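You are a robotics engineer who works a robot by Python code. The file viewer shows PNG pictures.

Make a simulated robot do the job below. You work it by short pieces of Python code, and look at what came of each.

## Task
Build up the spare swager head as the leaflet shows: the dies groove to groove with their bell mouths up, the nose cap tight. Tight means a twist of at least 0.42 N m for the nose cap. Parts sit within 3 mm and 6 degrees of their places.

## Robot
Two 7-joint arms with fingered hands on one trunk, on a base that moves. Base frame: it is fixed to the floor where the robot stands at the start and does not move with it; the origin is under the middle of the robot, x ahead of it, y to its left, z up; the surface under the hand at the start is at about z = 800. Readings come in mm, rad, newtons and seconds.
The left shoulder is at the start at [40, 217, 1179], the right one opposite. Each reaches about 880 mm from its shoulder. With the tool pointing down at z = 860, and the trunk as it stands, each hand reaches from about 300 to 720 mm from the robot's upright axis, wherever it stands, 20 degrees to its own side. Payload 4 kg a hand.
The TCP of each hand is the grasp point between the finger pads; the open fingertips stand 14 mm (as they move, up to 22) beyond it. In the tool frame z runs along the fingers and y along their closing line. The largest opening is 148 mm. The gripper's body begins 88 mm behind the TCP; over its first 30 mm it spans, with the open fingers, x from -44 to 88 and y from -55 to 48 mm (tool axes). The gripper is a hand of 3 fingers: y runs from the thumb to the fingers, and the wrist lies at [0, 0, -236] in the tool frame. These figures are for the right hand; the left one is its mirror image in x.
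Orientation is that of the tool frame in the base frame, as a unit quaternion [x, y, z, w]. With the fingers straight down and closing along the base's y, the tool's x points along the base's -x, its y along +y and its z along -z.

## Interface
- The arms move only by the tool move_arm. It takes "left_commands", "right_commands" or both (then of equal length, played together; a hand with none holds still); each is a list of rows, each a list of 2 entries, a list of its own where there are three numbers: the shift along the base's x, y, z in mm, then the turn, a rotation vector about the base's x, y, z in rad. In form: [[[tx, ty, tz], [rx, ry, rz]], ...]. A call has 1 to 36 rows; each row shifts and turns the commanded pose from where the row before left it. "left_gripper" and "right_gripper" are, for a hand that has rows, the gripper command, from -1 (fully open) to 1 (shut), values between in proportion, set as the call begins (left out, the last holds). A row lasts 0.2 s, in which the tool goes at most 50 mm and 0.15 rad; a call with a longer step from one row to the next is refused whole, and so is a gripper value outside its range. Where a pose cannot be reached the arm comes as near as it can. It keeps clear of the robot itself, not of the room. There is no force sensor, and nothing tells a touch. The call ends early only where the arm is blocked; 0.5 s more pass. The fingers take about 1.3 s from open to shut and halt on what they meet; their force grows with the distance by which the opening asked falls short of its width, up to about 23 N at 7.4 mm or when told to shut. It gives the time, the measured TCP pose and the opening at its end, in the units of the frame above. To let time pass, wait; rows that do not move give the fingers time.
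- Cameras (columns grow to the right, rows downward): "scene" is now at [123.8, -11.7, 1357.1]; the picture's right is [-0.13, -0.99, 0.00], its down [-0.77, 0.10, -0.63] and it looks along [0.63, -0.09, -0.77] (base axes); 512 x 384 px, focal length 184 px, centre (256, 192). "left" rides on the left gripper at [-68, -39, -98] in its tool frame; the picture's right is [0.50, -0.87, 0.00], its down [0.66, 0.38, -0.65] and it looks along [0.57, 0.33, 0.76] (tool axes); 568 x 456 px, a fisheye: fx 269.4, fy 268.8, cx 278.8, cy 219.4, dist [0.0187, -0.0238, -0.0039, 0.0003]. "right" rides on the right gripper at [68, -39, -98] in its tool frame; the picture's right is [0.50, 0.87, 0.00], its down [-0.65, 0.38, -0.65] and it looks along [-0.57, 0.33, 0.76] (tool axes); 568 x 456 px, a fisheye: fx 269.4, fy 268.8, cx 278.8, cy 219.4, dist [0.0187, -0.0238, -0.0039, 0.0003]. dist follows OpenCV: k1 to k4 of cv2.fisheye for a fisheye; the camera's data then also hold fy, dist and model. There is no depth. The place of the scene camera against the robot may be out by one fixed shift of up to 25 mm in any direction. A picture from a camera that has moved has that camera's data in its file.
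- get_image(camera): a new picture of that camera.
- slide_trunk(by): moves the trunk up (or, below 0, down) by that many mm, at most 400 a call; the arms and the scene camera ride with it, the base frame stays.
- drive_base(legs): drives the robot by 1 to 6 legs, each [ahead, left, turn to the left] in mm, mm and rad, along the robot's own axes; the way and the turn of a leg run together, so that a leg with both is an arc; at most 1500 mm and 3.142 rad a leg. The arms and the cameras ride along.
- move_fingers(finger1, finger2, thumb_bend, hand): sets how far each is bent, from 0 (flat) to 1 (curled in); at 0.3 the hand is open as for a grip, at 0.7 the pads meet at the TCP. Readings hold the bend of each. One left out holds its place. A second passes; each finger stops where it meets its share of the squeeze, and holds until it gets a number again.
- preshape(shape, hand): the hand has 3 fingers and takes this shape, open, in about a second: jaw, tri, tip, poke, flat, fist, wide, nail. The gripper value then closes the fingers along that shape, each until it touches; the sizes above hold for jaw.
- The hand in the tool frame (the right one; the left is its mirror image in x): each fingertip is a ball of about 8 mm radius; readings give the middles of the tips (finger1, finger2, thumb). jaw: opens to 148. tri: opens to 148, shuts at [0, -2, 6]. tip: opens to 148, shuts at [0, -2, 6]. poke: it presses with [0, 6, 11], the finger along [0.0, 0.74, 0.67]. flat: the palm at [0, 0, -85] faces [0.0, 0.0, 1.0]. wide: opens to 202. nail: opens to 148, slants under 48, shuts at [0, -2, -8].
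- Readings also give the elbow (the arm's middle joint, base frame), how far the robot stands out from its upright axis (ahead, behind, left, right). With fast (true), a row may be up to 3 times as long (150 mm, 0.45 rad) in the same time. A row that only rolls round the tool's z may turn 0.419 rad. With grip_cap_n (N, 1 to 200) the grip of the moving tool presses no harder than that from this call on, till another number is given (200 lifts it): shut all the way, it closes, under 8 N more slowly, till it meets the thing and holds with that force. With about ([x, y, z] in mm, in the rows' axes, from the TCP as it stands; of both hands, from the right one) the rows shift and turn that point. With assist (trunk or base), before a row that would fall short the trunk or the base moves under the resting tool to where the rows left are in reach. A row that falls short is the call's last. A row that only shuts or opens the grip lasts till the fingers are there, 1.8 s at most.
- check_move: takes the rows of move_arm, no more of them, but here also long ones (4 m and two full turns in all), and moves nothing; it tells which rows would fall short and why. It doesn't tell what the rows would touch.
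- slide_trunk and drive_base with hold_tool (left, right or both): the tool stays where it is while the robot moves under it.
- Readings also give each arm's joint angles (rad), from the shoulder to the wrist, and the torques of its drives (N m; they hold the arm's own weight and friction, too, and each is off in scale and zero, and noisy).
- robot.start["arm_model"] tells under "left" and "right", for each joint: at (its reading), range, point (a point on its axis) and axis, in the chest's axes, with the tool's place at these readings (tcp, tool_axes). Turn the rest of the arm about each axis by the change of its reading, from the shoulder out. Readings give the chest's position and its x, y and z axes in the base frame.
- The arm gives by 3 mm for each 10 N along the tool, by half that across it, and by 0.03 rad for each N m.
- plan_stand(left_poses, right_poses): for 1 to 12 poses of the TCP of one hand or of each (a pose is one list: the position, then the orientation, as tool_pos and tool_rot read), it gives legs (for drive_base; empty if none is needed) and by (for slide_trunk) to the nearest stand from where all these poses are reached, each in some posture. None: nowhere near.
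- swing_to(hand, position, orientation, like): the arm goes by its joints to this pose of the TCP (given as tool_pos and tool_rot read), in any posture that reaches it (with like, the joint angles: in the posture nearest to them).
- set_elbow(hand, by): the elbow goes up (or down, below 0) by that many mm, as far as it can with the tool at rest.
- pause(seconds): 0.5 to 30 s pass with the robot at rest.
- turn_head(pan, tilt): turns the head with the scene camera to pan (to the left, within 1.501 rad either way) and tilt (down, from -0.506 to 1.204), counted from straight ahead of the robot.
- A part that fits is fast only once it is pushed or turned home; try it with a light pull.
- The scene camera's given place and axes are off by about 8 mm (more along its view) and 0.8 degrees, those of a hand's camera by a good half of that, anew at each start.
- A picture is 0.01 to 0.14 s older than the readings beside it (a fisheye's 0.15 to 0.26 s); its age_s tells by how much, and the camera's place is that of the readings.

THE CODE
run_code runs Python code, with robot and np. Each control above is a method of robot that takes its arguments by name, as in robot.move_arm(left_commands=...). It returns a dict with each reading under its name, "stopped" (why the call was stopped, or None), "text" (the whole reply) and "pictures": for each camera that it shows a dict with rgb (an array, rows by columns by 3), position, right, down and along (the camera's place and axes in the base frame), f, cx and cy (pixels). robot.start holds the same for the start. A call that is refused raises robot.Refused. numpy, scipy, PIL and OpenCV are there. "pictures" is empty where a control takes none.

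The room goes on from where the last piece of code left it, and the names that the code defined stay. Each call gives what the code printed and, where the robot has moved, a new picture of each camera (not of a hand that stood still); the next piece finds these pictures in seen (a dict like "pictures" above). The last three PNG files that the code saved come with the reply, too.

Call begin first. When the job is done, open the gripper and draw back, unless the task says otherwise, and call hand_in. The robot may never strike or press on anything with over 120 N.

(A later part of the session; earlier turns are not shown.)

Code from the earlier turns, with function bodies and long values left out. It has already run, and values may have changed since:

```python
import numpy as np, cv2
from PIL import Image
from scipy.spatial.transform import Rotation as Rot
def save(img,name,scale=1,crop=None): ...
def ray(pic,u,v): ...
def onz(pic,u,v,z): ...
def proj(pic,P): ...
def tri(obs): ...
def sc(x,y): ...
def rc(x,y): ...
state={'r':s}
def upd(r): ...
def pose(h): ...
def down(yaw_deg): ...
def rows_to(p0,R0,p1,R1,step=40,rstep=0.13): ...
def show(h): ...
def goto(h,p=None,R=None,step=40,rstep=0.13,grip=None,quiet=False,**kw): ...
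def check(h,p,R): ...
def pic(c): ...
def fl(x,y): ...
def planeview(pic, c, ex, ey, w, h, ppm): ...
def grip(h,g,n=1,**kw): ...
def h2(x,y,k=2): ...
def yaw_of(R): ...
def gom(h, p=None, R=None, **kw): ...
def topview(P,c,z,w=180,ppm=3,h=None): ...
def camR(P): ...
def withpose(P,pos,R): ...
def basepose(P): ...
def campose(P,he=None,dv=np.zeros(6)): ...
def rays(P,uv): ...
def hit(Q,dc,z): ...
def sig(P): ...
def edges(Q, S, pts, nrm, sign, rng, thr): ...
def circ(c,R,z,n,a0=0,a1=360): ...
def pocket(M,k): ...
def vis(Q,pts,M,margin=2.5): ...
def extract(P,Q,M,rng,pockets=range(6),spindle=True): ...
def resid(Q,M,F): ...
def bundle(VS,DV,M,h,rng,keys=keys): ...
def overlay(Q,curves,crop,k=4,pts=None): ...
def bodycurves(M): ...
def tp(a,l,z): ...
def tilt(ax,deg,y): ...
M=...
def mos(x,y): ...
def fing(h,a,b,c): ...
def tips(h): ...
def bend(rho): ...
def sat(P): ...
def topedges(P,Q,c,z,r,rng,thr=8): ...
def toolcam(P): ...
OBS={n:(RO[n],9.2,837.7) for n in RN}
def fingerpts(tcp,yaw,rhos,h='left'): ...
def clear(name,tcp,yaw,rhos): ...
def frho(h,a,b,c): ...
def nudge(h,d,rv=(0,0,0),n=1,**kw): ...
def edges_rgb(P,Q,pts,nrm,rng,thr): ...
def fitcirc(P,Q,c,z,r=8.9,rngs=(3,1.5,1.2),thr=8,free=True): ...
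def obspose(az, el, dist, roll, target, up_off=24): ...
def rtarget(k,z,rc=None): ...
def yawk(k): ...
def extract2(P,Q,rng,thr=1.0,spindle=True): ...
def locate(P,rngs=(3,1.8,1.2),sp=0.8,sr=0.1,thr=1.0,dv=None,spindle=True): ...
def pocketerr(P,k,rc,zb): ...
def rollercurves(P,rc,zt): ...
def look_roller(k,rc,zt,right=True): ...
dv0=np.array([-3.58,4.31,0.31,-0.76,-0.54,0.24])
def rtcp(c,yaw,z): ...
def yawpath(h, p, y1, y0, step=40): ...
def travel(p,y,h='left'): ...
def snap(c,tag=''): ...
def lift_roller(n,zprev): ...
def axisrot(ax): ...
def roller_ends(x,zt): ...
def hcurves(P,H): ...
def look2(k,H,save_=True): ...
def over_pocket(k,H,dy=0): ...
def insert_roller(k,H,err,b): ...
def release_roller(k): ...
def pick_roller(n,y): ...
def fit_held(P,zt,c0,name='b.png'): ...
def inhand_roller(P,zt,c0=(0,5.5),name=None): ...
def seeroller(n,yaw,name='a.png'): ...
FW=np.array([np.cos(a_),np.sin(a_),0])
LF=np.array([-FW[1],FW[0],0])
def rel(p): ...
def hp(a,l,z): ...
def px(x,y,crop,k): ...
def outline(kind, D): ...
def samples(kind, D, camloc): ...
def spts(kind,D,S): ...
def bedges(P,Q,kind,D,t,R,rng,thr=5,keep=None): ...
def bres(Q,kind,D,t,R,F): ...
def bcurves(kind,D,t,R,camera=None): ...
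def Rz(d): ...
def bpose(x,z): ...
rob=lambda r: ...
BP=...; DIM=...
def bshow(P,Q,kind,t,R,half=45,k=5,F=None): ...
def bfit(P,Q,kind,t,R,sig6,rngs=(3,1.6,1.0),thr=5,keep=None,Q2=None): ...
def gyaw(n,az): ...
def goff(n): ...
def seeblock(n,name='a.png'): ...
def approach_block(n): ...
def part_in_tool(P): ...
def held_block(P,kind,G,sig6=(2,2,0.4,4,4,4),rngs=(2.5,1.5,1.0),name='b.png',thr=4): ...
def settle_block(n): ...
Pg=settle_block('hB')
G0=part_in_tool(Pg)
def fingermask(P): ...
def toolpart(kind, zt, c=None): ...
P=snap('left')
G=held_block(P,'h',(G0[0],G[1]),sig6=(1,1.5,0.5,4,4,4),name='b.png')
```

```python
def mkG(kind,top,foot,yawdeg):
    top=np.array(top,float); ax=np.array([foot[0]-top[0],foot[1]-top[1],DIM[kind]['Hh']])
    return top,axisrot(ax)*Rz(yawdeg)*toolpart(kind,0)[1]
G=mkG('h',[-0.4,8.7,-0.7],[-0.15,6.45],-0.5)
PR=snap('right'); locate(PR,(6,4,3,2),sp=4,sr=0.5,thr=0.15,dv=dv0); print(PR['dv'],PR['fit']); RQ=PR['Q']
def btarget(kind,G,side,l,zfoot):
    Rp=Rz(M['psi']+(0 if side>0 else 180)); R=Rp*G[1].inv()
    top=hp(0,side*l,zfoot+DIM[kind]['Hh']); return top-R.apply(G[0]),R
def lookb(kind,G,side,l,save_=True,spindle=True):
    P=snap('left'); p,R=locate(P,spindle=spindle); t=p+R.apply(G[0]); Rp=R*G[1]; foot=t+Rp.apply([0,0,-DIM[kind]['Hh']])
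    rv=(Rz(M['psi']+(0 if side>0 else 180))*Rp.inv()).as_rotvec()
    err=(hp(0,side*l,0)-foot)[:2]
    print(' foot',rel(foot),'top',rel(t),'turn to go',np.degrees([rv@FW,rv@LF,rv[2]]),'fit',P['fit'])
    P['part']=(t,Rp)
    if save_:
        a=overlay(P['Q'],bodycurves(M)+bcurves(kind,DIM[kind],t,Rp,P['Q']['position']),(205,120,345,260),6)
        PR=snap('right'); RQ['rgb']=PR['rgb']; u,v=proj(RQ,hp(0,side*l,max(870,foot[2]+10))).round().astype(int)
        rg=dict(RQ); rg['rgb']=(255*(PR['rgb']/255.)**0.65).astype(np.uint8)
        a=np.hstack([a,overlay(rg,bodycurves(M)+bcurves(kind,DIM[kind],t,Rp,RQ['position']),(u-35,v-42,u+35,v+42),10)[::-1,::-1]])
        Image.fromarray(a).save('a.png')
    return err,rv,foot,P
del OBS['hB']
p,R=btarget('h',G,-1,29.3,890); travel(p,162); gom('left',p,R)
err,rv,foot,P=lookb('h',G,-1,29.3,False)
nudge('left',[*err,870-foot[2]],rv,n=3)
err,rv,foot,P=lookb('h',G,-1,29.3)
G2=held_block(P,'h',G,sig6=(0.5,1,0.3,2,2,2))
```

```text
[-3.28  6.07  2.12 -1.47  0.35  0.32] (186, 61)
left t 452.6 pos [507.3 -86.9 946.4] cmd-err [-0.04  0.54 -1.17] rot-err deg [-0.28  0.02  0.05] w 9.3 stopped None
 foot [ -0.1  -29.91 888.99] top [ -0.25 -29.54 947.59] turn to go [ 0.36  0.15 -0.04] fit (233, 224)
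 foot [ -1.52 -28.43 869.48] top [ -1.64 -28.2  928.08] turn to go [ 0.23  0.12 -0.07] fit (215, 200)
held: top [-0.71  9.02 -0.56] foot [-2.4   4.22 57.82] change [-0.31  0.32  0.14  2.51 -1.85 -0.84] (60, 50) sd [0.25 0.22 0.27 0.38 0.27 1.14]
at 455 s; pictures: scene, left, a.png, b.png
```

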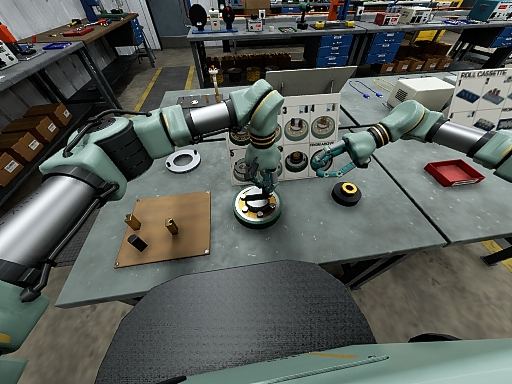

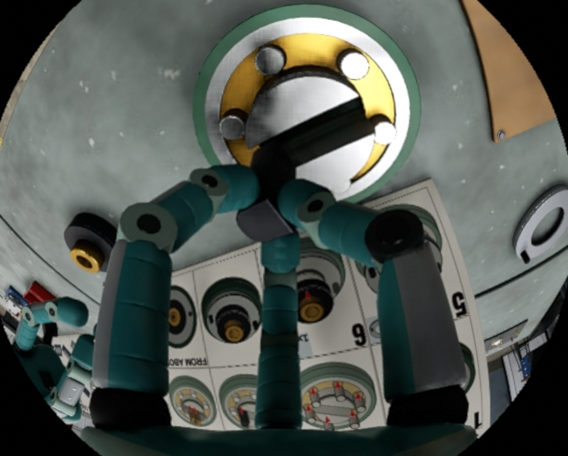

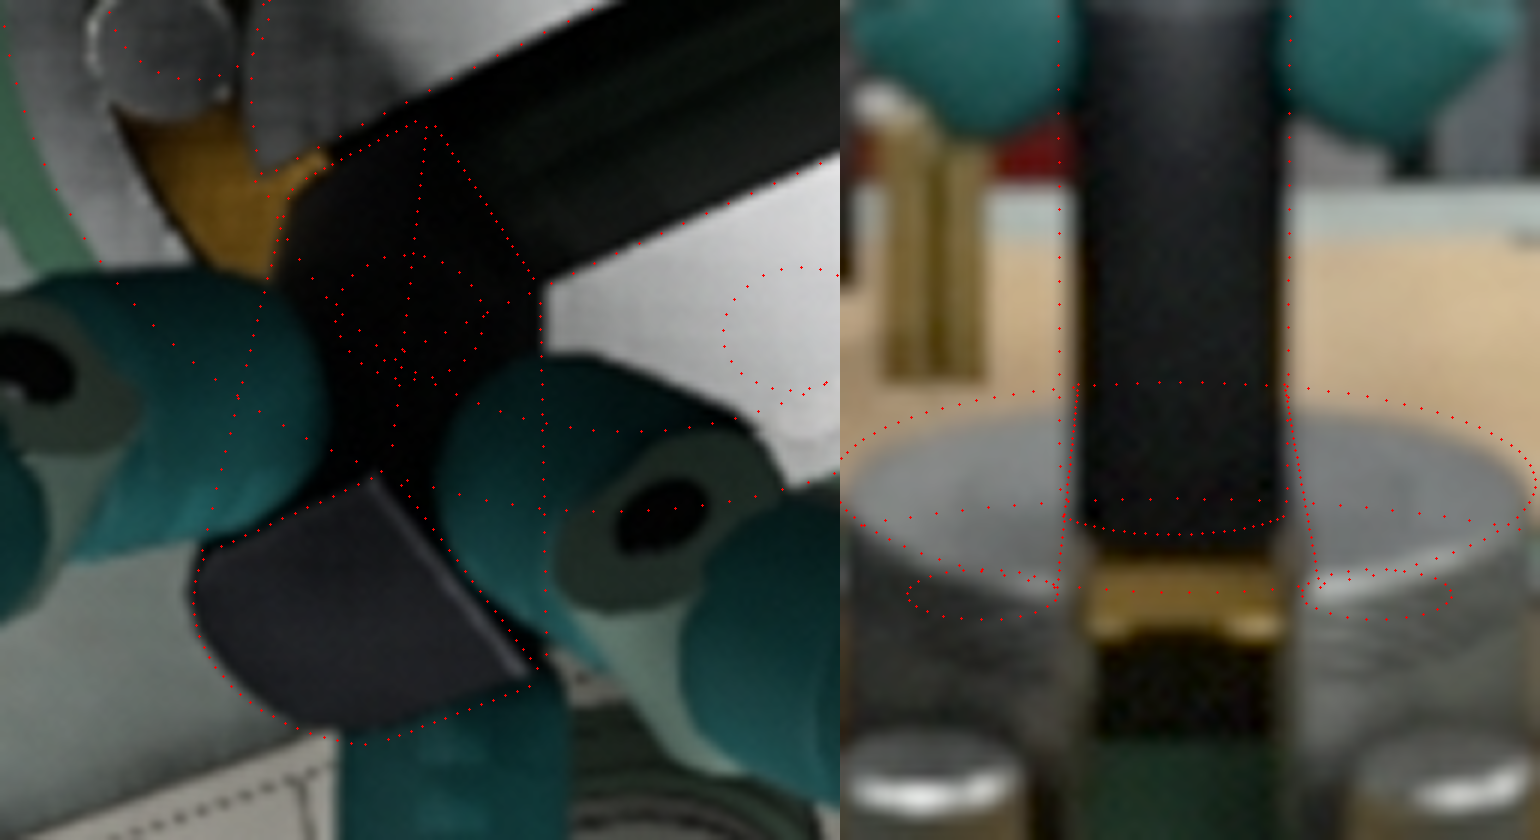

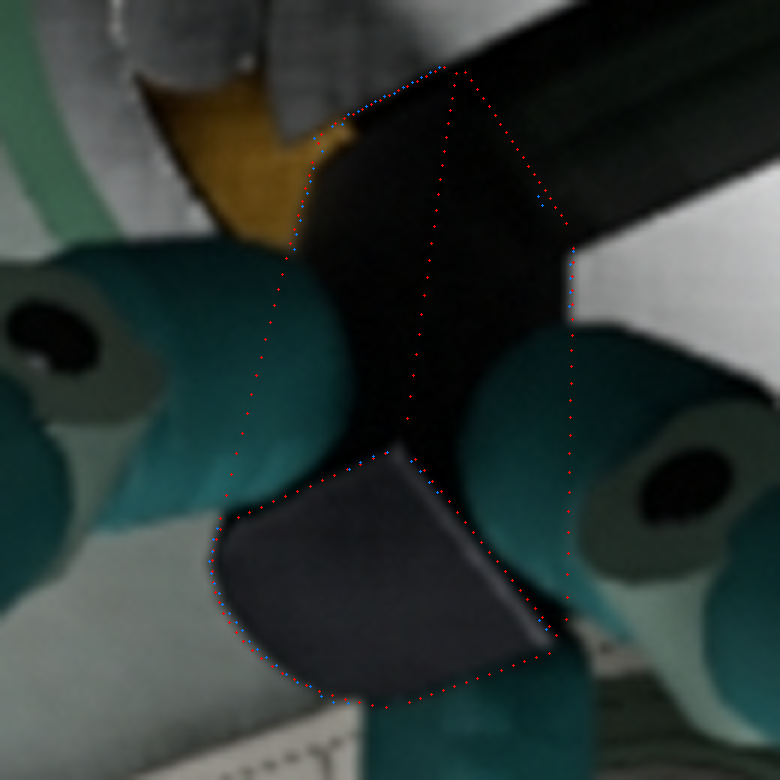

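```python
def rmeasure(l,zs,c0=0,W=11.8):
    PR=snap('right'); RQ['rgb']=PR['rgb']; out=[]
    for z in zs:
        e2=[]
        for sg in (1,-1):
            pts=np.array([hp(c0+sg*W,l,z+dz) for dz in (-2,-1,0,1,2)]); U,ok=edges_rgb(PR,RQ,pts,np.tile(sg*FW,(5,1)),3.0,3)
            if len(U)<3: e2.append(np.nan); continue
            v=[]
            for u in U:
                o,d=ray(RQ,*u); q=o+d*((hp(0,l,0)-o)@LF)/(d@LF); v.append(rel(q)[0])
            e2.append(np.median(v))
        out.append([(e2[0]+e2[1])/2,e2[0]-e2[1]])
    return np.array(out)
print(rmeasure(-28,[888,893,898,903],-1))
print('slot',rmeasure(-38,[852,856],0,12.5),rmeasure(-35,[863.0],0,13.3))
```

```text
[[-0.93 22.85]
 [-0.93 22.85]
 [-0.92 22.85]
 [-1.   22.7 ]]
slot [[ 0.67 21.55]
 [ 0.6  21.4 ]] [[ 0.15 24.8 ]]
at 457 s; pictures: scene
```

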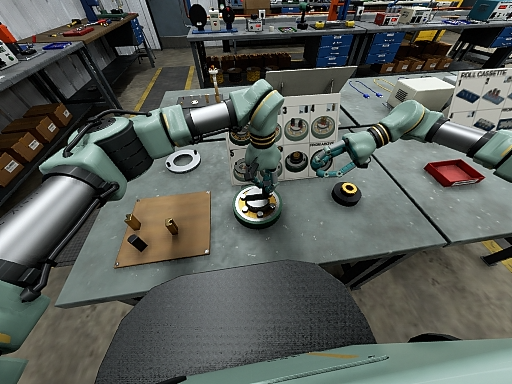

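```python
G=mkG('h',[0.0,8.7,-0.7],[0.3,6.45],-0.5)
def servo_b(kind,G,side,l,z,tolw=0.3,toll=0.6,n=7):
    for i in range(n):
        err,rv,foot,P=lookb(kind,G,side,l,False)
        if abs(err@FW[:2])<tolw and abs(err@LF[:2])<toll and abs(foot[2]-z)<1.3: break
        assert np.hypot(*err)<4
        nudge('left',[*err*0.75,(z-foot[2])*0.8])
    return err,rv,foot,P
def slipcheck(P,kind,G):
    # the top face alone, in the tool frame
    t,R=bfit(P,toolcam(P),kind,*G,(1.5,1.5,0.01,0.01,0.01,2),(2.5,1.3),4,keep=lambda X,S:(S[:,4]==0))
    return bfit.x[[0,1,5]],bfit.q
err,rv,foot,P=servo_b('h',G,-1,29.0,866.3); print(rmeasure(-29,[885,895],0),slipcheck(P,'h',G))
nudge('left',[*err*0.6,858-foot[2]],n=5)
err,rv,foot,P=lookb('h',G,-1,29.0); print(rmeasure(-29,[880,890],0),slipcheck(P,'h',G))
```

```text
foot [ -1.03 -28.45 869.56] top [ -1.21 -28.21 928.16] turn to go [ 0.23  0.17 -0.08] fit (220, 204)
 foot [ -0.41 -30.11 866.28] top [ -0.65 -29.84 924.88] turn to go [ 0.27  0.23 -0.05] fit (211, 203)
 foot [ -0.17 -27.99 865.95] top [ -0.34 -27.68 924.55] turn to go [ 0.31  0.17 -0.1 ] fit (215, 201)
 foot [  0.39 -27.97 866.8 ] top [  0.22 -27.62 925.4 ] turn to go [ 0.34  0.17 -0.1 ] fit (217, 205)
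 foot [ -0.28 -28.86 866.66] top [ -0.5  -28.53 925.26] turn to go [ 0.33  0.21 -0.09] fit (212, 198)
[[ 0.08 22.55]
 [-0.37 23.45]] (array([-0.81, -0.14, -0.05]), (29, 14))
 foot [  0.14 -27.95 857.48] top [ -0.01 -27.65 916.08] turn to go [ 0.29  0.15 -0.12] fit (213, 198)
[[ 0.23 22.85]
 [ 0.15 22.7 ]] (array([-1.02, -0.23, -0.13]), (31, 17))
at 465 s; pictures: scene, left, a.png
```

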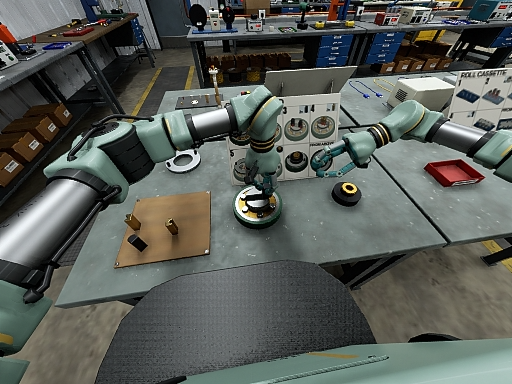

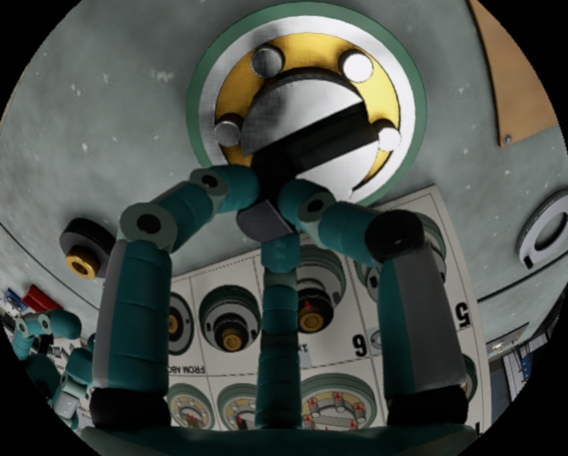

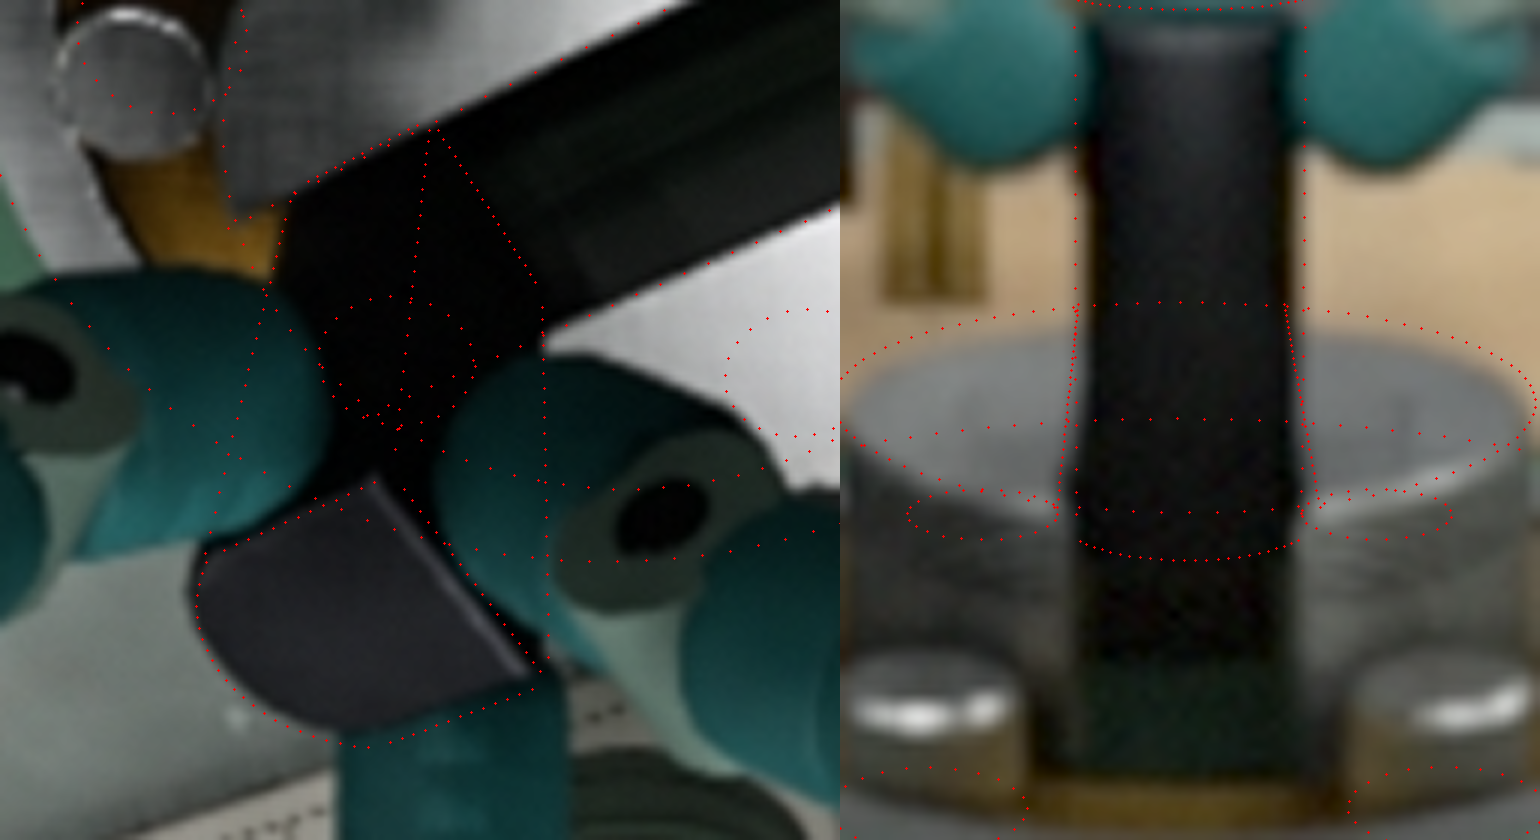

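```python
def lower_b(kind,G,side,l,zs,err,foot,s0):
    for z in zs:
        nudge('left',[*err*0.7,z-foot[2]],n=4)
        err,rv,foot,P=lookb(kind,G,side,l,z==zs[-1]); s_,q=slipcheck(P,kind,G); print('   slip',s_-s0,q)
        assert np.hypot(*(s_-s0)[:2])<1.6,'slip'
    return err,rv,foot,P
s0,_=slipcheck(P,'h',G)
err,rv,foot,P=lower_b('h',G,-1,28.7,[848,838,830,824.5],err,foot,s0)
```

```text
foot [ -0.96 -29.3  847.92] top [ -1.1  -29.17 906.52] turn to go [ 0.13  0.13 -0.17] fit (200, 188)
   slip [0.01 0.14 0.1 ] (29, 18)
 foot [ -0.4  -29.36 838.74] top [ -0.5  -29.2  897.34] turn to go [ 0.15  0.09 -0.2 ] fit (193, 188)
   slip [-0.06  0.16 -0.3 ] (29, 15)
 foot [  0.3  -28.3  830.11] top [  0.25 -28.16 888.71] turn to go [ 0.13  0.05 -0.12] fit (178, 172)
   slip [-0.16  0.26 -0.75] (32, 15)
 foot [  0.32 -28.96 824.07] top [  0.23 -28.86 882.67] turn to go [ 0.09  0.09 -0.09] fit (170, 160)
   slip [-0.28  0.3   0.5 ] (26, 18)
at 473 s; pictures: scene, left, a.png
```

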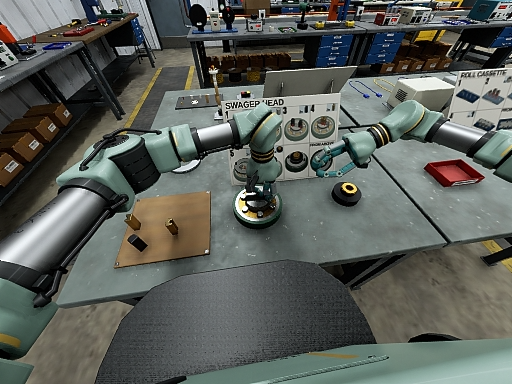

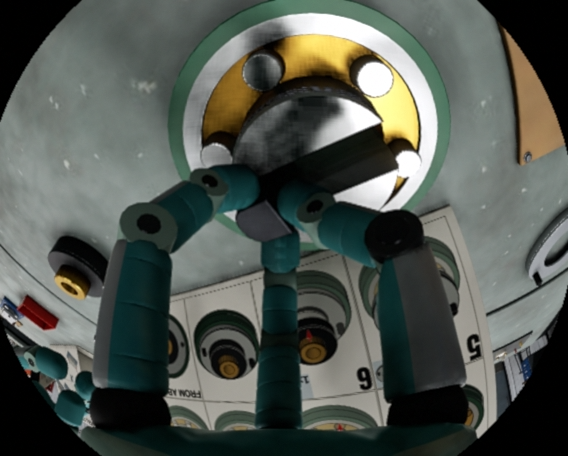

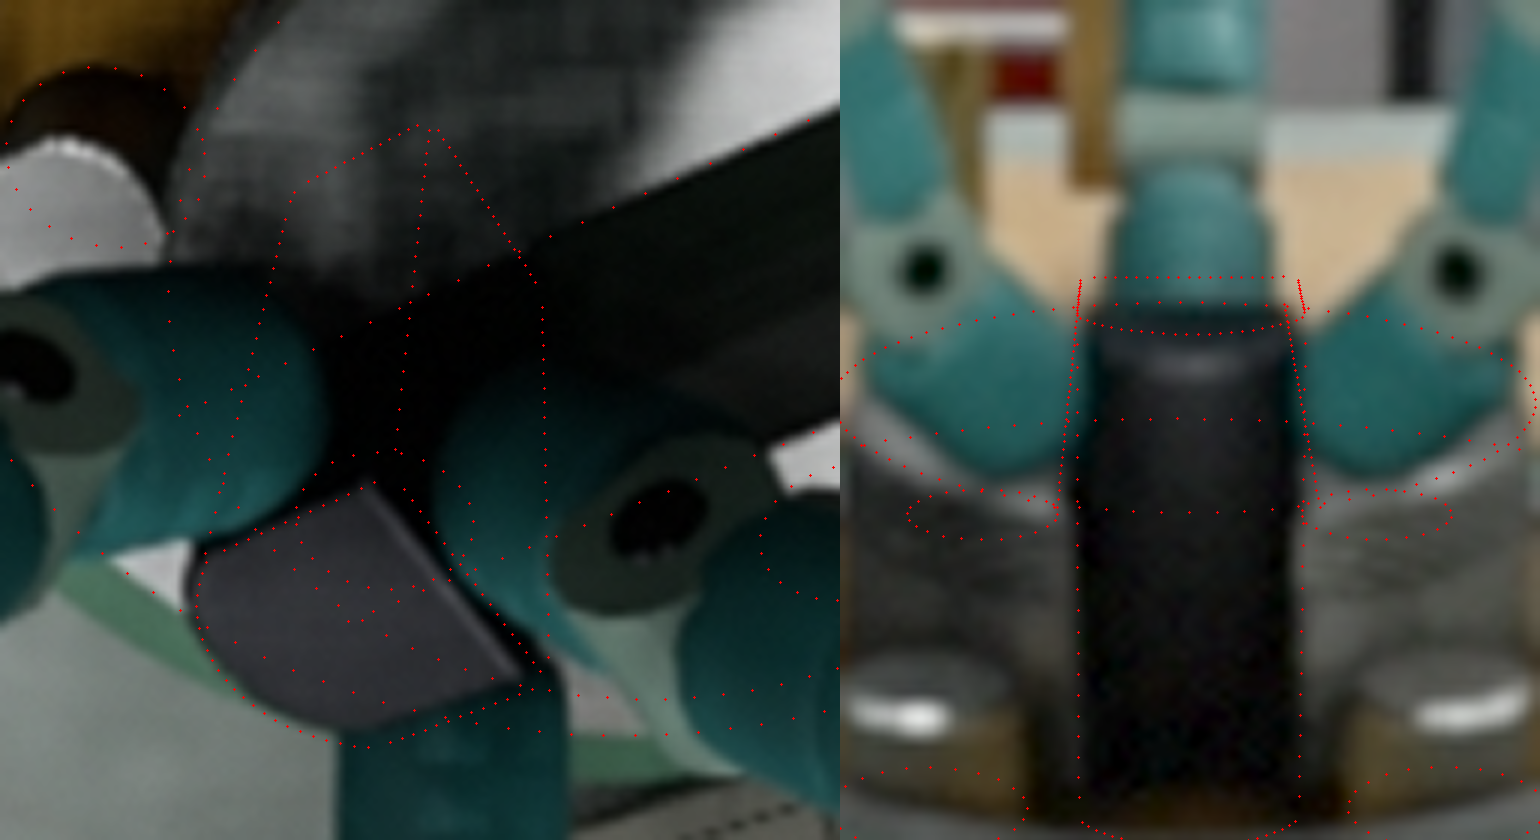

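```python
nudge('left',-0.6*LF+[0,0,-1.0])
err,rv,foot,P=lookb('h',G,-1,29.5,False)
frho('left',28,28,15); robot.pause(seconds=0.5)
nudge('left',[0,0,25],n=3)
def seated(P,kind,side,l,z=872.5,sig6=(1.5,2.5,0.01,0.01,0.01,3),name=None):
    t,R=bfit(P,P['Q'],kind,hp(0,side*l,z),Rz(M['psi']+(0 if side>0 else 180)),sig6,(3,1.5,1.0),4,keep=lambda X,S:(S[:,4]==0))
    print(kind,side,'top',rel(t),'yaw',bfit.x[5].round(1),bfit.q)
    if name: Image.fromarray(bshow(P,P['Q'],kind,t,R,65,6,bfit.F)).save(name)
    return t,R
P=snap('left'); locate(P); seated(P,'h',-1,29.5,name='a.png')
PR=snap('right'); RQ['rgb']=PR['rgb']; save((255*(PR['rgb']/255.)**0.65).astype(np.uint8)[::-1,::-1],'b.png',8,(220,320,360,440))
```

```text
foot [  0.3  -29.03 824.06] top [  0.21 -28.94 882.66] turn to go [ 0.09  0.08 -0.11] fit (174, 165)
h -1 top [ -0.1  -29.57 872.5 ] yaw 0.1 (63, 38)
at 477 s; pictures: scene, left, a.png, b.png
```

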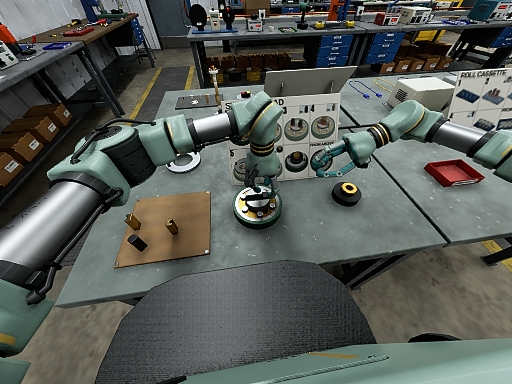

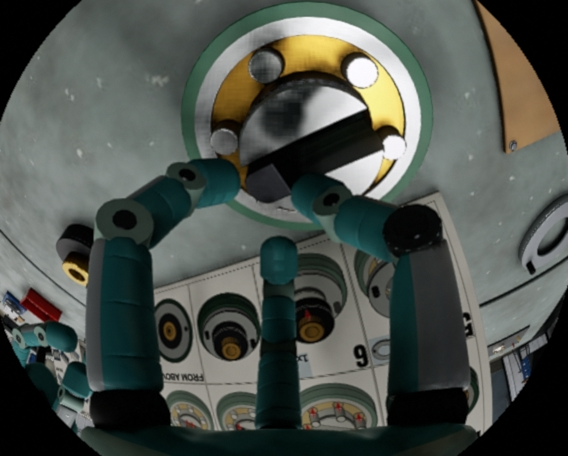

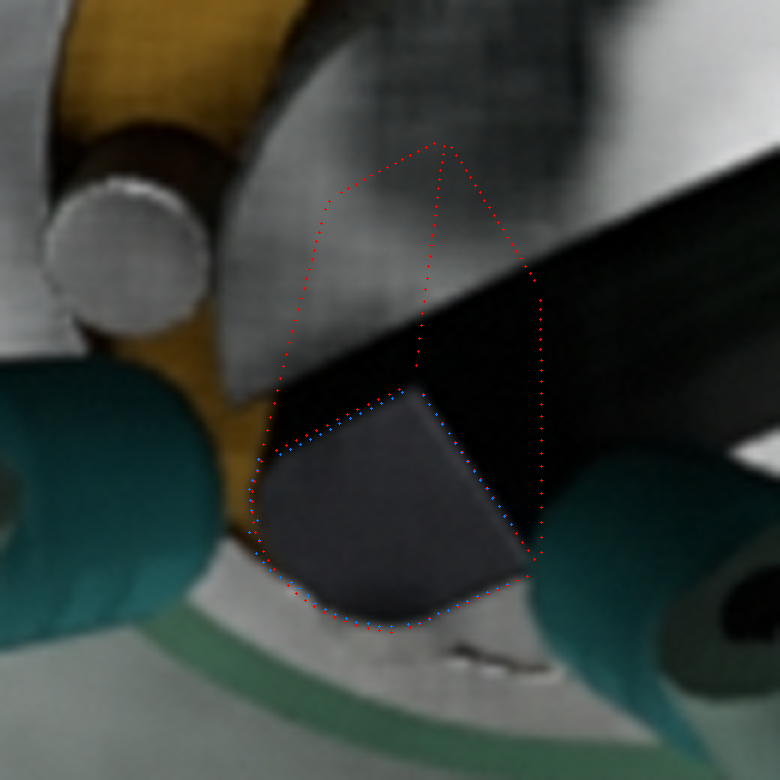

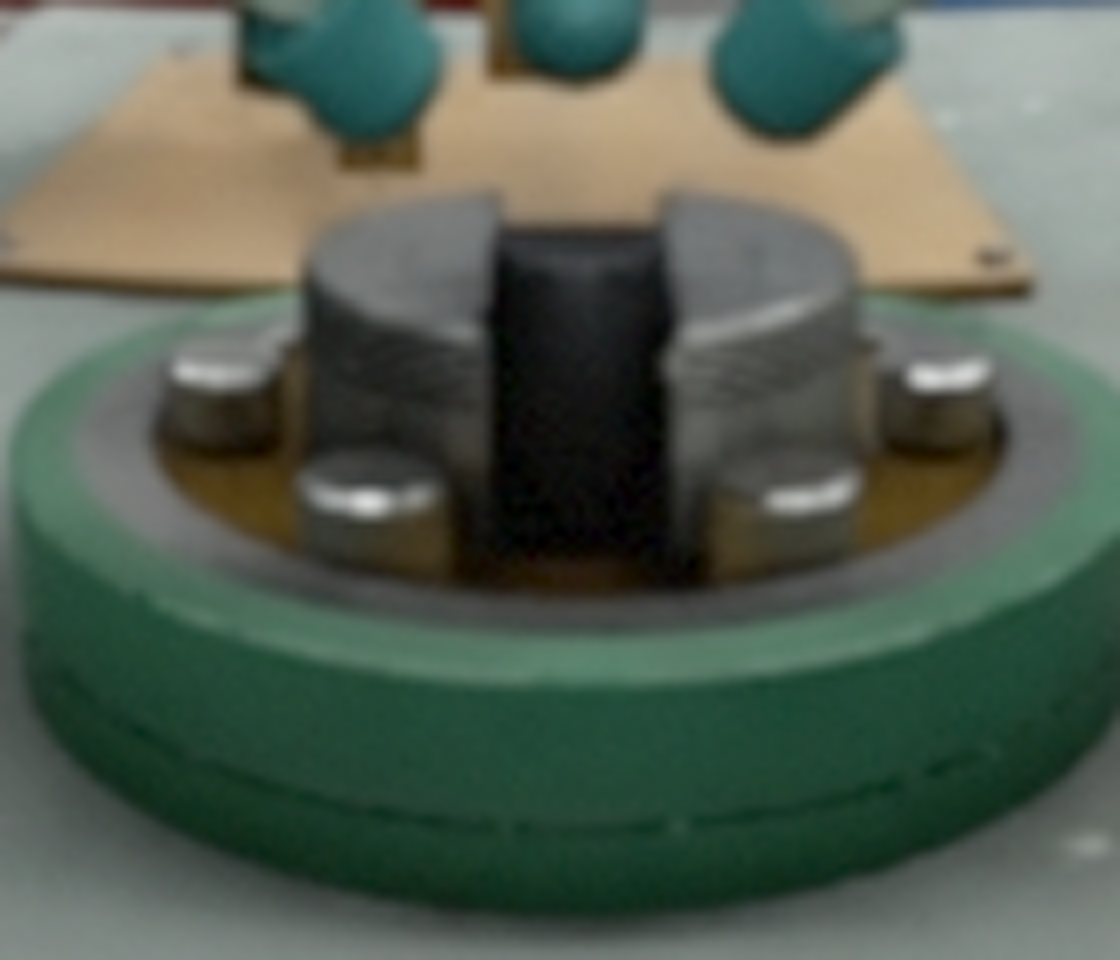

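```python
nudge('left',[0,0,30],n=2)
def approach_block(n):
    y=gyaw(n,BP[n][2]); tc=lambda z:np.array([*BP[n][:2],z])-down(y).apply([*goff(n),0])
    print('clear',clear(n,tc(867),y,(31,31,18)))
    assert pose('left')[0][2]>925
    travel(tc(932),y); frho('left',31,31,18)
    gom('left',tc(905),down(y),step=15,quiet=True)
    err,rv,p,P=seeblock(n); assert np.hypot(*err)<5 and bfit.q[1]>0.5*bfit.q[0]
    nudge('left',[*err,886-p[2]],rv,n=3)
    return settle_block(n)
def grab_block(n,Pg,f=16.5,th=8.3):
    G0=part_in_tool(Pg); print(G0[0],np.degrees((G0[1]*toolpart(n[0],0)[1].inv()).as_rotvec()))
    frho('left',23,23,11)
    frho('left',f,f,th); print(tips('left').ravel(),state['r']['left_bend'])
    nudge('left',[0,0,5],n=3); P=snap('left'); G=held_block(P,n[0],G0,sig6=(0.5,1.5,0.5,4,4,4),name='c.png')
    return G0,G
Pg=approach_block('hA')
G0,G=grab_block('hA',Pg)
```

```text
clear 33.61384911151707
tcp [532.79 305.4  903.83] vs survey [ 0.09 -1.05  0.13 -1.17] (160, 133) to go [-1.46 -0.7 ] [-0.18 -0.23 -1.26]
tcp [530.33 305.56 884.73] vs survey [ 0.09 -0.56 -0.31  0.04] (147, 130) to go [ 1.11 -0.52] [-0.12 -0.04  1.38]
tcp [530.67 304.9  866.79] vs survey [-0.9  -0.76 -0.12 -0.7 ] (148, 123) to go [-0.28  0.04] [-0.    0.33 -0.87]
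[ 0.35  8.74 -0.09] [0.4  0.2  0.87]
[-17.4   8.7   6.5  16.7   9.5   7.2   0.   -9.9   4.6] [0.64, 0.64, 0.68]
held: top [-0.2   7.73  0.35] foot [-0.33  5.91 58.92] change [-0.55 -1.01  0.44  1.38 -0.34  0.77] (94, 79) sd [0.27 0.23 0.38 0.21 0.24 0.57]
at 495 s; pictures: scene, left, a.png, c.png
```

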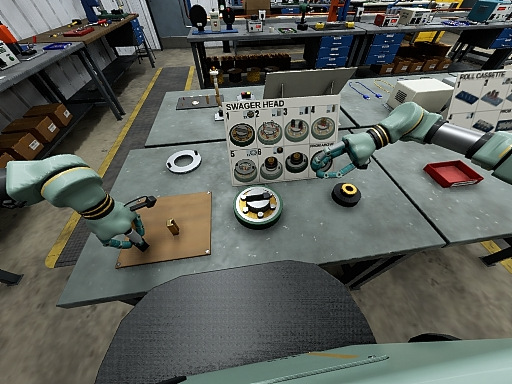

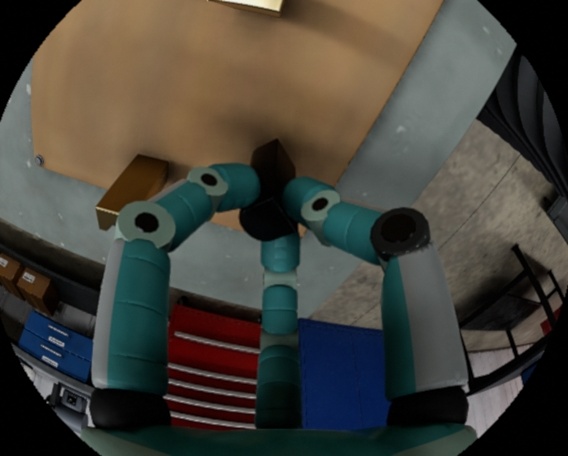

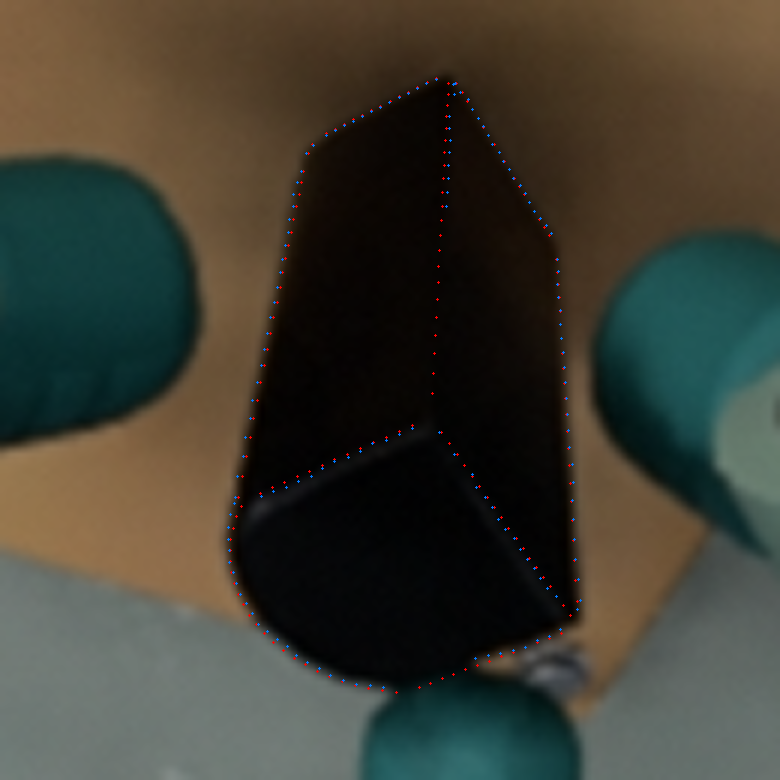

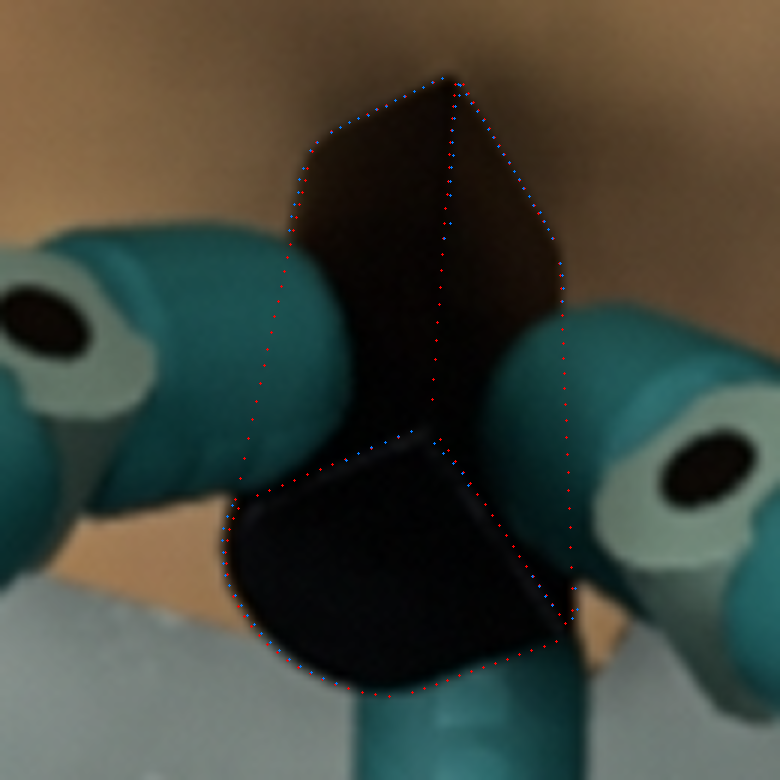

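```python
def carry(n,G0,G,side,l,zf=870):
    kind=n[0]; zsafe=895
    nudge('left',[0,0,15],n=3); P=snap('left'); G1=held_block(P,kind,G,sig6=(0.5,1.0,0.3,2,2,2),name=None)
    assert bfit.q[1]>0.6*bfit.q[0] and np.linalg.norm(G1[0]-G[0])<1.2
    nudge('left',[0,0,68],n=4); P=snap('left'); G=held_block(P,kind,G1,sig6=(0.5,1.0,0.3,2,2,2),name='b.png')
    print('turn in hand',np.degrees((G[1]*toolpart(kind,0)[1].inv()).as_rotvec()))
    del OBS[n]
    p,R=btarget(kind,G,side,l,zsafe); y=gyaw(n,M['psi']+90*side)
    travel(p,y); gom('left',p,R,quiet=True)
    err,rv,foot,P=lookb(kind,G,side,l,False)
    nudge('left',[*err,zf-foot[2]],rv,n=3)
    return G,lookb(kind,G,side,l)
G,(err,rv,foot,P)=carry('hA',G0,G,1,29.0)
print(rmeasure(29,[885,892,900,906],0))
```

```text
held: top [-0.26  7.73  0.39] foot [-0.34  5.94 58.96] change [-0.06  0.01  0.04 -0.03  0.05  0.16] (98, 80) sd [0.23 0.17 0.26 0.19 0.24 0.56]
held: top [-0.3   7.83  0.42] foot [-0.33  5.92 58.99] change [-0.04  0.1   0.03  0.11  0.04  0.28] (94, 77) sd [0.25 0.18 0.26 0.19 0.26 0.58]
turn in hand [ 1.87 -0.07  2.08]
 foot [  0.15  27.88 894.76] top [  0.21  28.03 953.36] turn to go [ 0.15 -0.06 -0.07] fit (223, 214)
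 foot [  0.78  29.4  868.92] top [  0.85  29.54 927.52] turn to go [ 0.14 -0.07 -0.06] fit (190, 185)
[[-0.37 27.35]
 [ 1.58 23.45]
 [ 1.58 23.45]
 [ 1.88 22.85]]
at 505 s; pictures: scene, left, b.png, a.png
```

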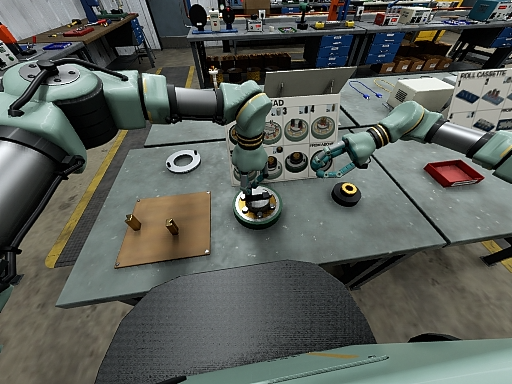

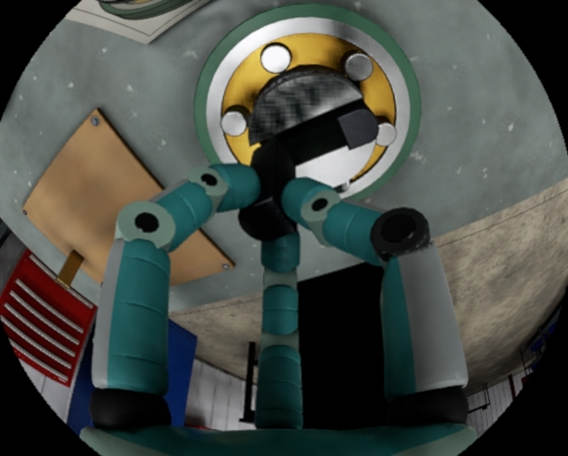

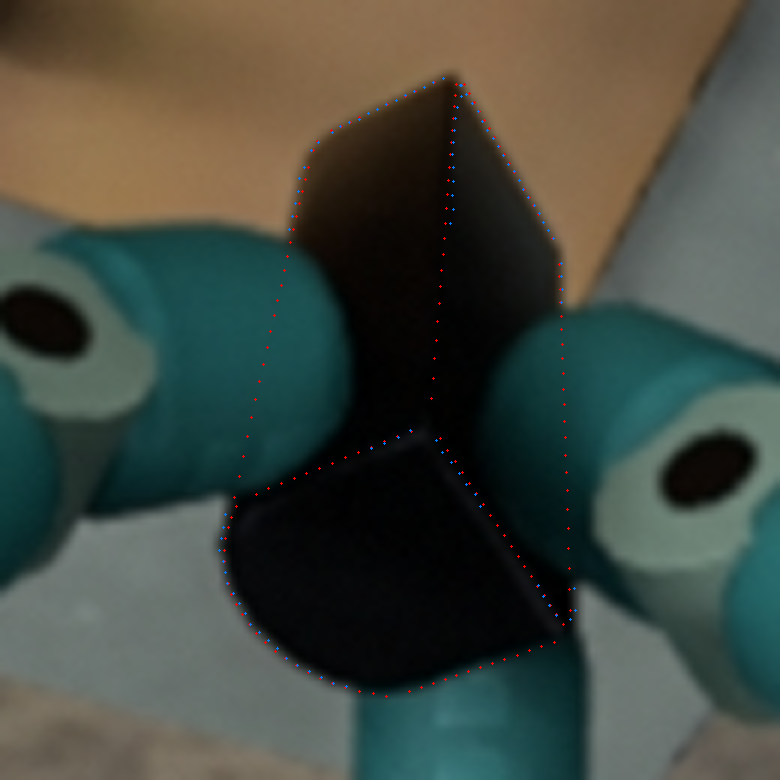

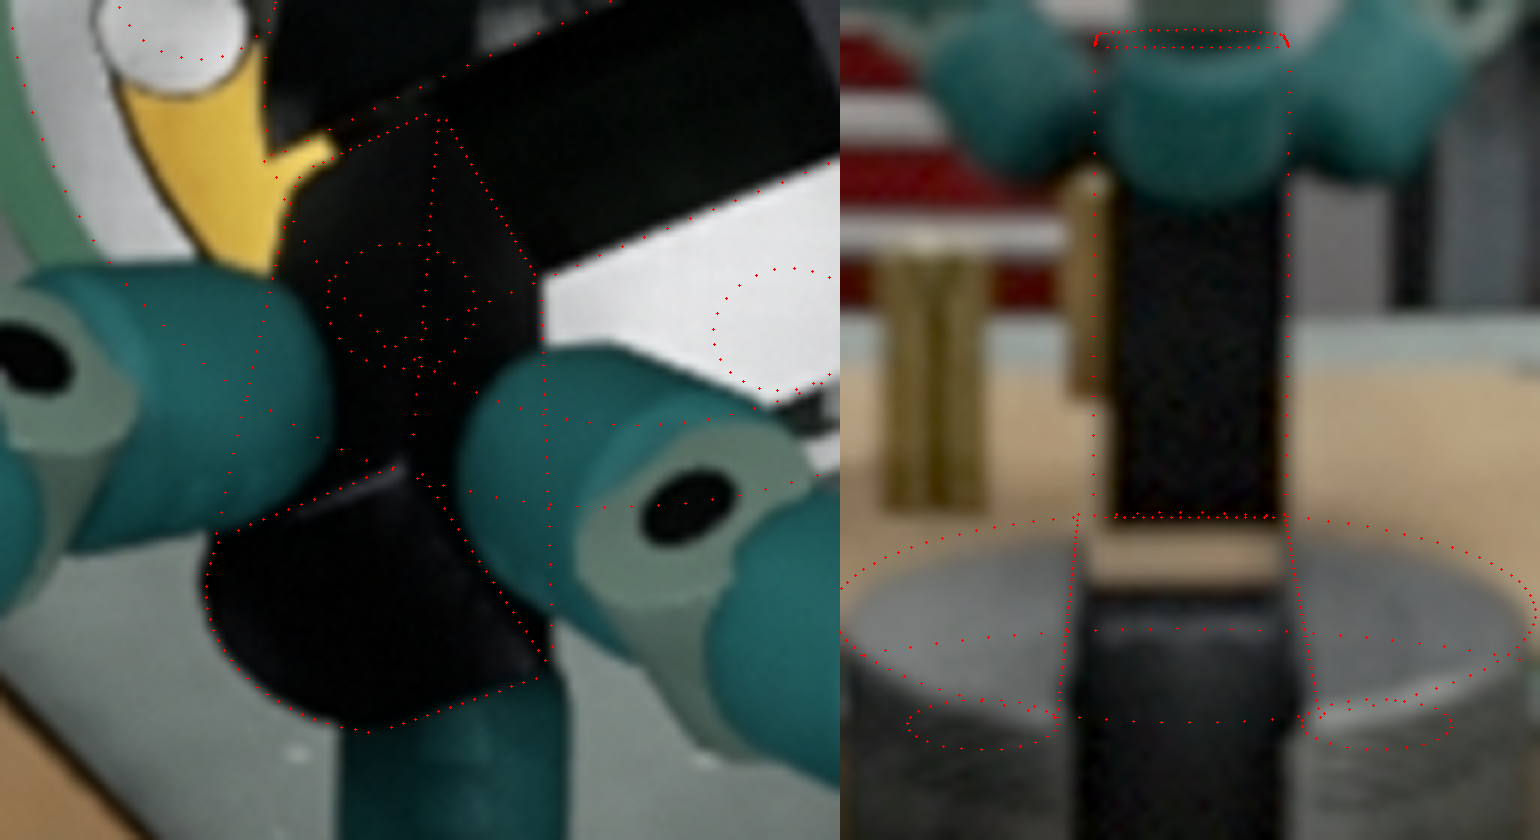

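```python
G=(G[0]+[-0.3,0,0],G[1])
err,rv,foot,P=servo_b('h',G,1,28.8,866.3); print(rmeasure(29,[890,898],0))
s0,q=slipcheck(P,'h',G); print(s0,q)
err,rv,foot,P=lower_b('h',G,1,28.8,[858,848,838,830,823.5],err,foot,s0)
```

```text
foot [  1.1   29.41 868.98] top [  1.18  29.56 927.58] turn to go [ 0.14 -0.08 -0.06] fit (190, 185)
 foot [  0.45  28.59 866.83] top [  0.56  28.74 925.43] turn to go [ 0.16 -0.11 -0.06] fit (194, 185)
 foot [  1.04  28.61 866.69] top [  1.17  28.77 925.29] turn to go [ 0.16 -0.12 -0.01] fit (192, 189)
 foot [ -0.57  28.85 865.55] top [ -0.47  28.97 924.15] turn to go [ 0.12 -0.1  -0.06] fit (196, 190)
 foot [ -0.5   28.88 865.61] top [ -0.41  28.99 924.21] turn to go [ 0.11 -0.09 -0.07] fit (183, 180)
 foot [ -0.4   29.99 866.23] top [ -0.3   30.15 924.83] turn to go [ 0.16 -0.1  -0.05] fit (190, 182)
 foot [  0.02  29.03 867.17] top [  0.1   29.2  925.77] turn to go [ 0.17 -0.08 -0.07] fit (197, 189)
[[-1.05 26.  ]
 [ 0.23 23.45]]
[ 0.08  0.16 -0.35] (32, 26)
 foot [ -0.6   28.6  858.03] top [ -0.51  28.74 916.63] turn to go [ 0.14 -0.08 -0.07] fit (193, 188)
   slip [ 0.09  0.02 -0.04] (32, 24)
 foot [  0.11  28.64 848.7 ] top [  0.18  28.78 907.3 ] turn to go [ 0.14 -0.07 -0.04] fit (159, 155)
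   slip [-0.    0.01  0.26] (31, 27)
 foot [  0.45  28.95 836.5 ] top [  0.52  29.1  895.1 ] turn to go [ 0.15 -0.07 -0.04] fit (164, 155)
   slip [ 0.02  0.04 -0.51] (30, 23)
 foot [  0.07  28.09 830.61] top [  0.14  28.23 889.21] turn to go [ 0.14 -0.06 -0.06] fit (152, 146)
   slip [-0.02  0.09 -0.07] (33, 27)
 foot [  0.44  28.29 823.85] top [  0.53  28.39 882.45] turn to go [ 0.1  -0.09 -0.02] fit (140, 130)
   slip [-0.01  0.09  0.11] (31, 27)
at 521 s; pictures: scene, left, a.png
```

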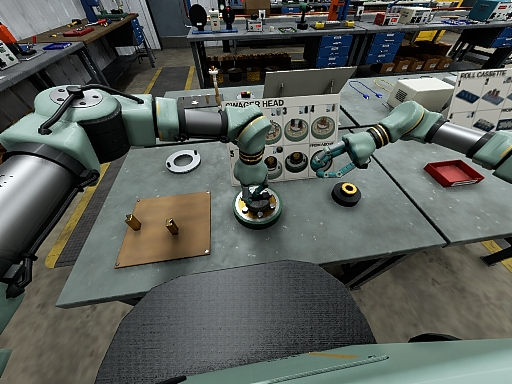

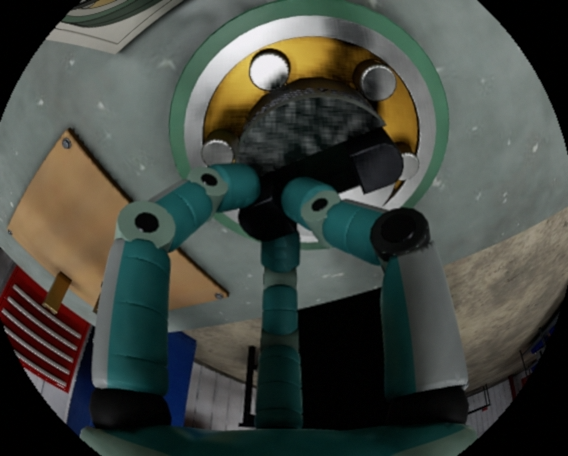

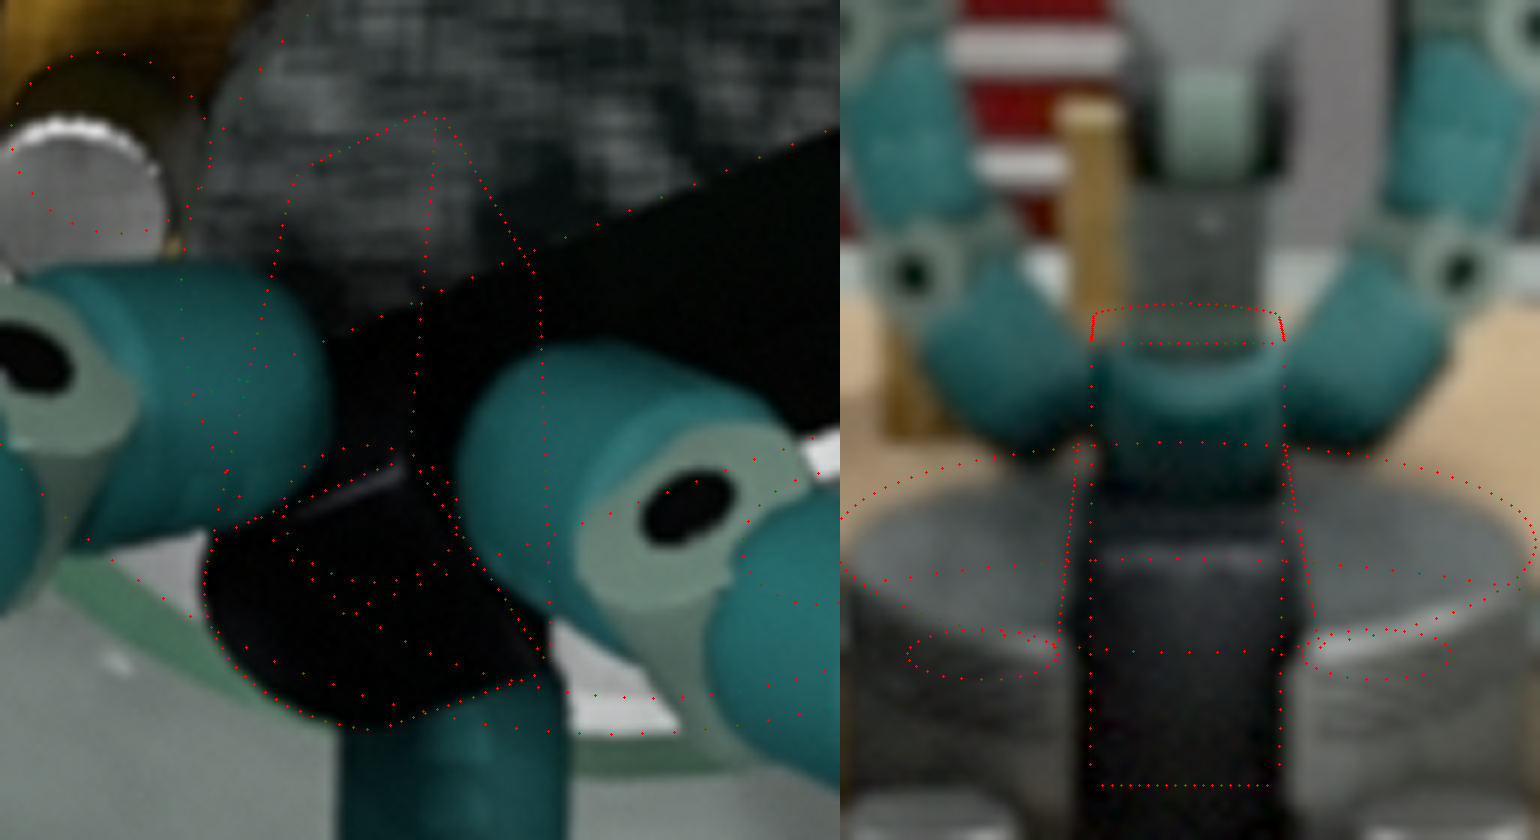

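```python
for i in range(4):
    nudge('left',(29.7-rel(foot)[1])*LF-0.5*rel(foot)[0]*FW+[0,0,(823.3-foot[2])*0.5])
    err,rv,foot,P=lookb('h',G,1,29.7,False)
    if rel(foot)[1]>29.3: break
frho('left',28,28,14); robot.pause(seconds=0.5)
nudge('left',[0,0,25],n=3)
P=snap('left'); locate(P); seated(P,'h',1,29.5,name='a.png'); seated(P,'h',-1,29.5)
nudge('left',[0,0,25],n=2); frho('left',60,60,60)
travel(tp(0,-30,935),100)
P=snap('left'); locate(P); seated(P,'h',1,29.5); seated(P,'h',-1,29.5)
g=dict(P['Q']); g['rgb']=(255*(P['rgb']/255.)**0.65).astype(np.uint8)
Image.fromarray(planeview(g,hp(0,0,872.5),-LF,-FW,110,70,12)).save('b.png')
```

```text
foot [ -0.08  30.4  823.05] top [ -0.01  30.56 881.65] turn to go [ 0.15 -0.07 -0.04] fit (142, 134)
h 1 top [ -0.03  30.29 872.5 ] yaw 0.0 (59, 44)
h -1 top [ -0.58 -29.55 872.5 ] yaw -0.7 (68, 50)
h 1 top [ -0.64  30.35 872.5 ] yaw 0.1 (67, 45)
h -1 top [ -0.67 -29.88 872.5 ] yaw 1.0 (68, 45)
at 532 s; pictures: scene, left, a.png, b.png
```

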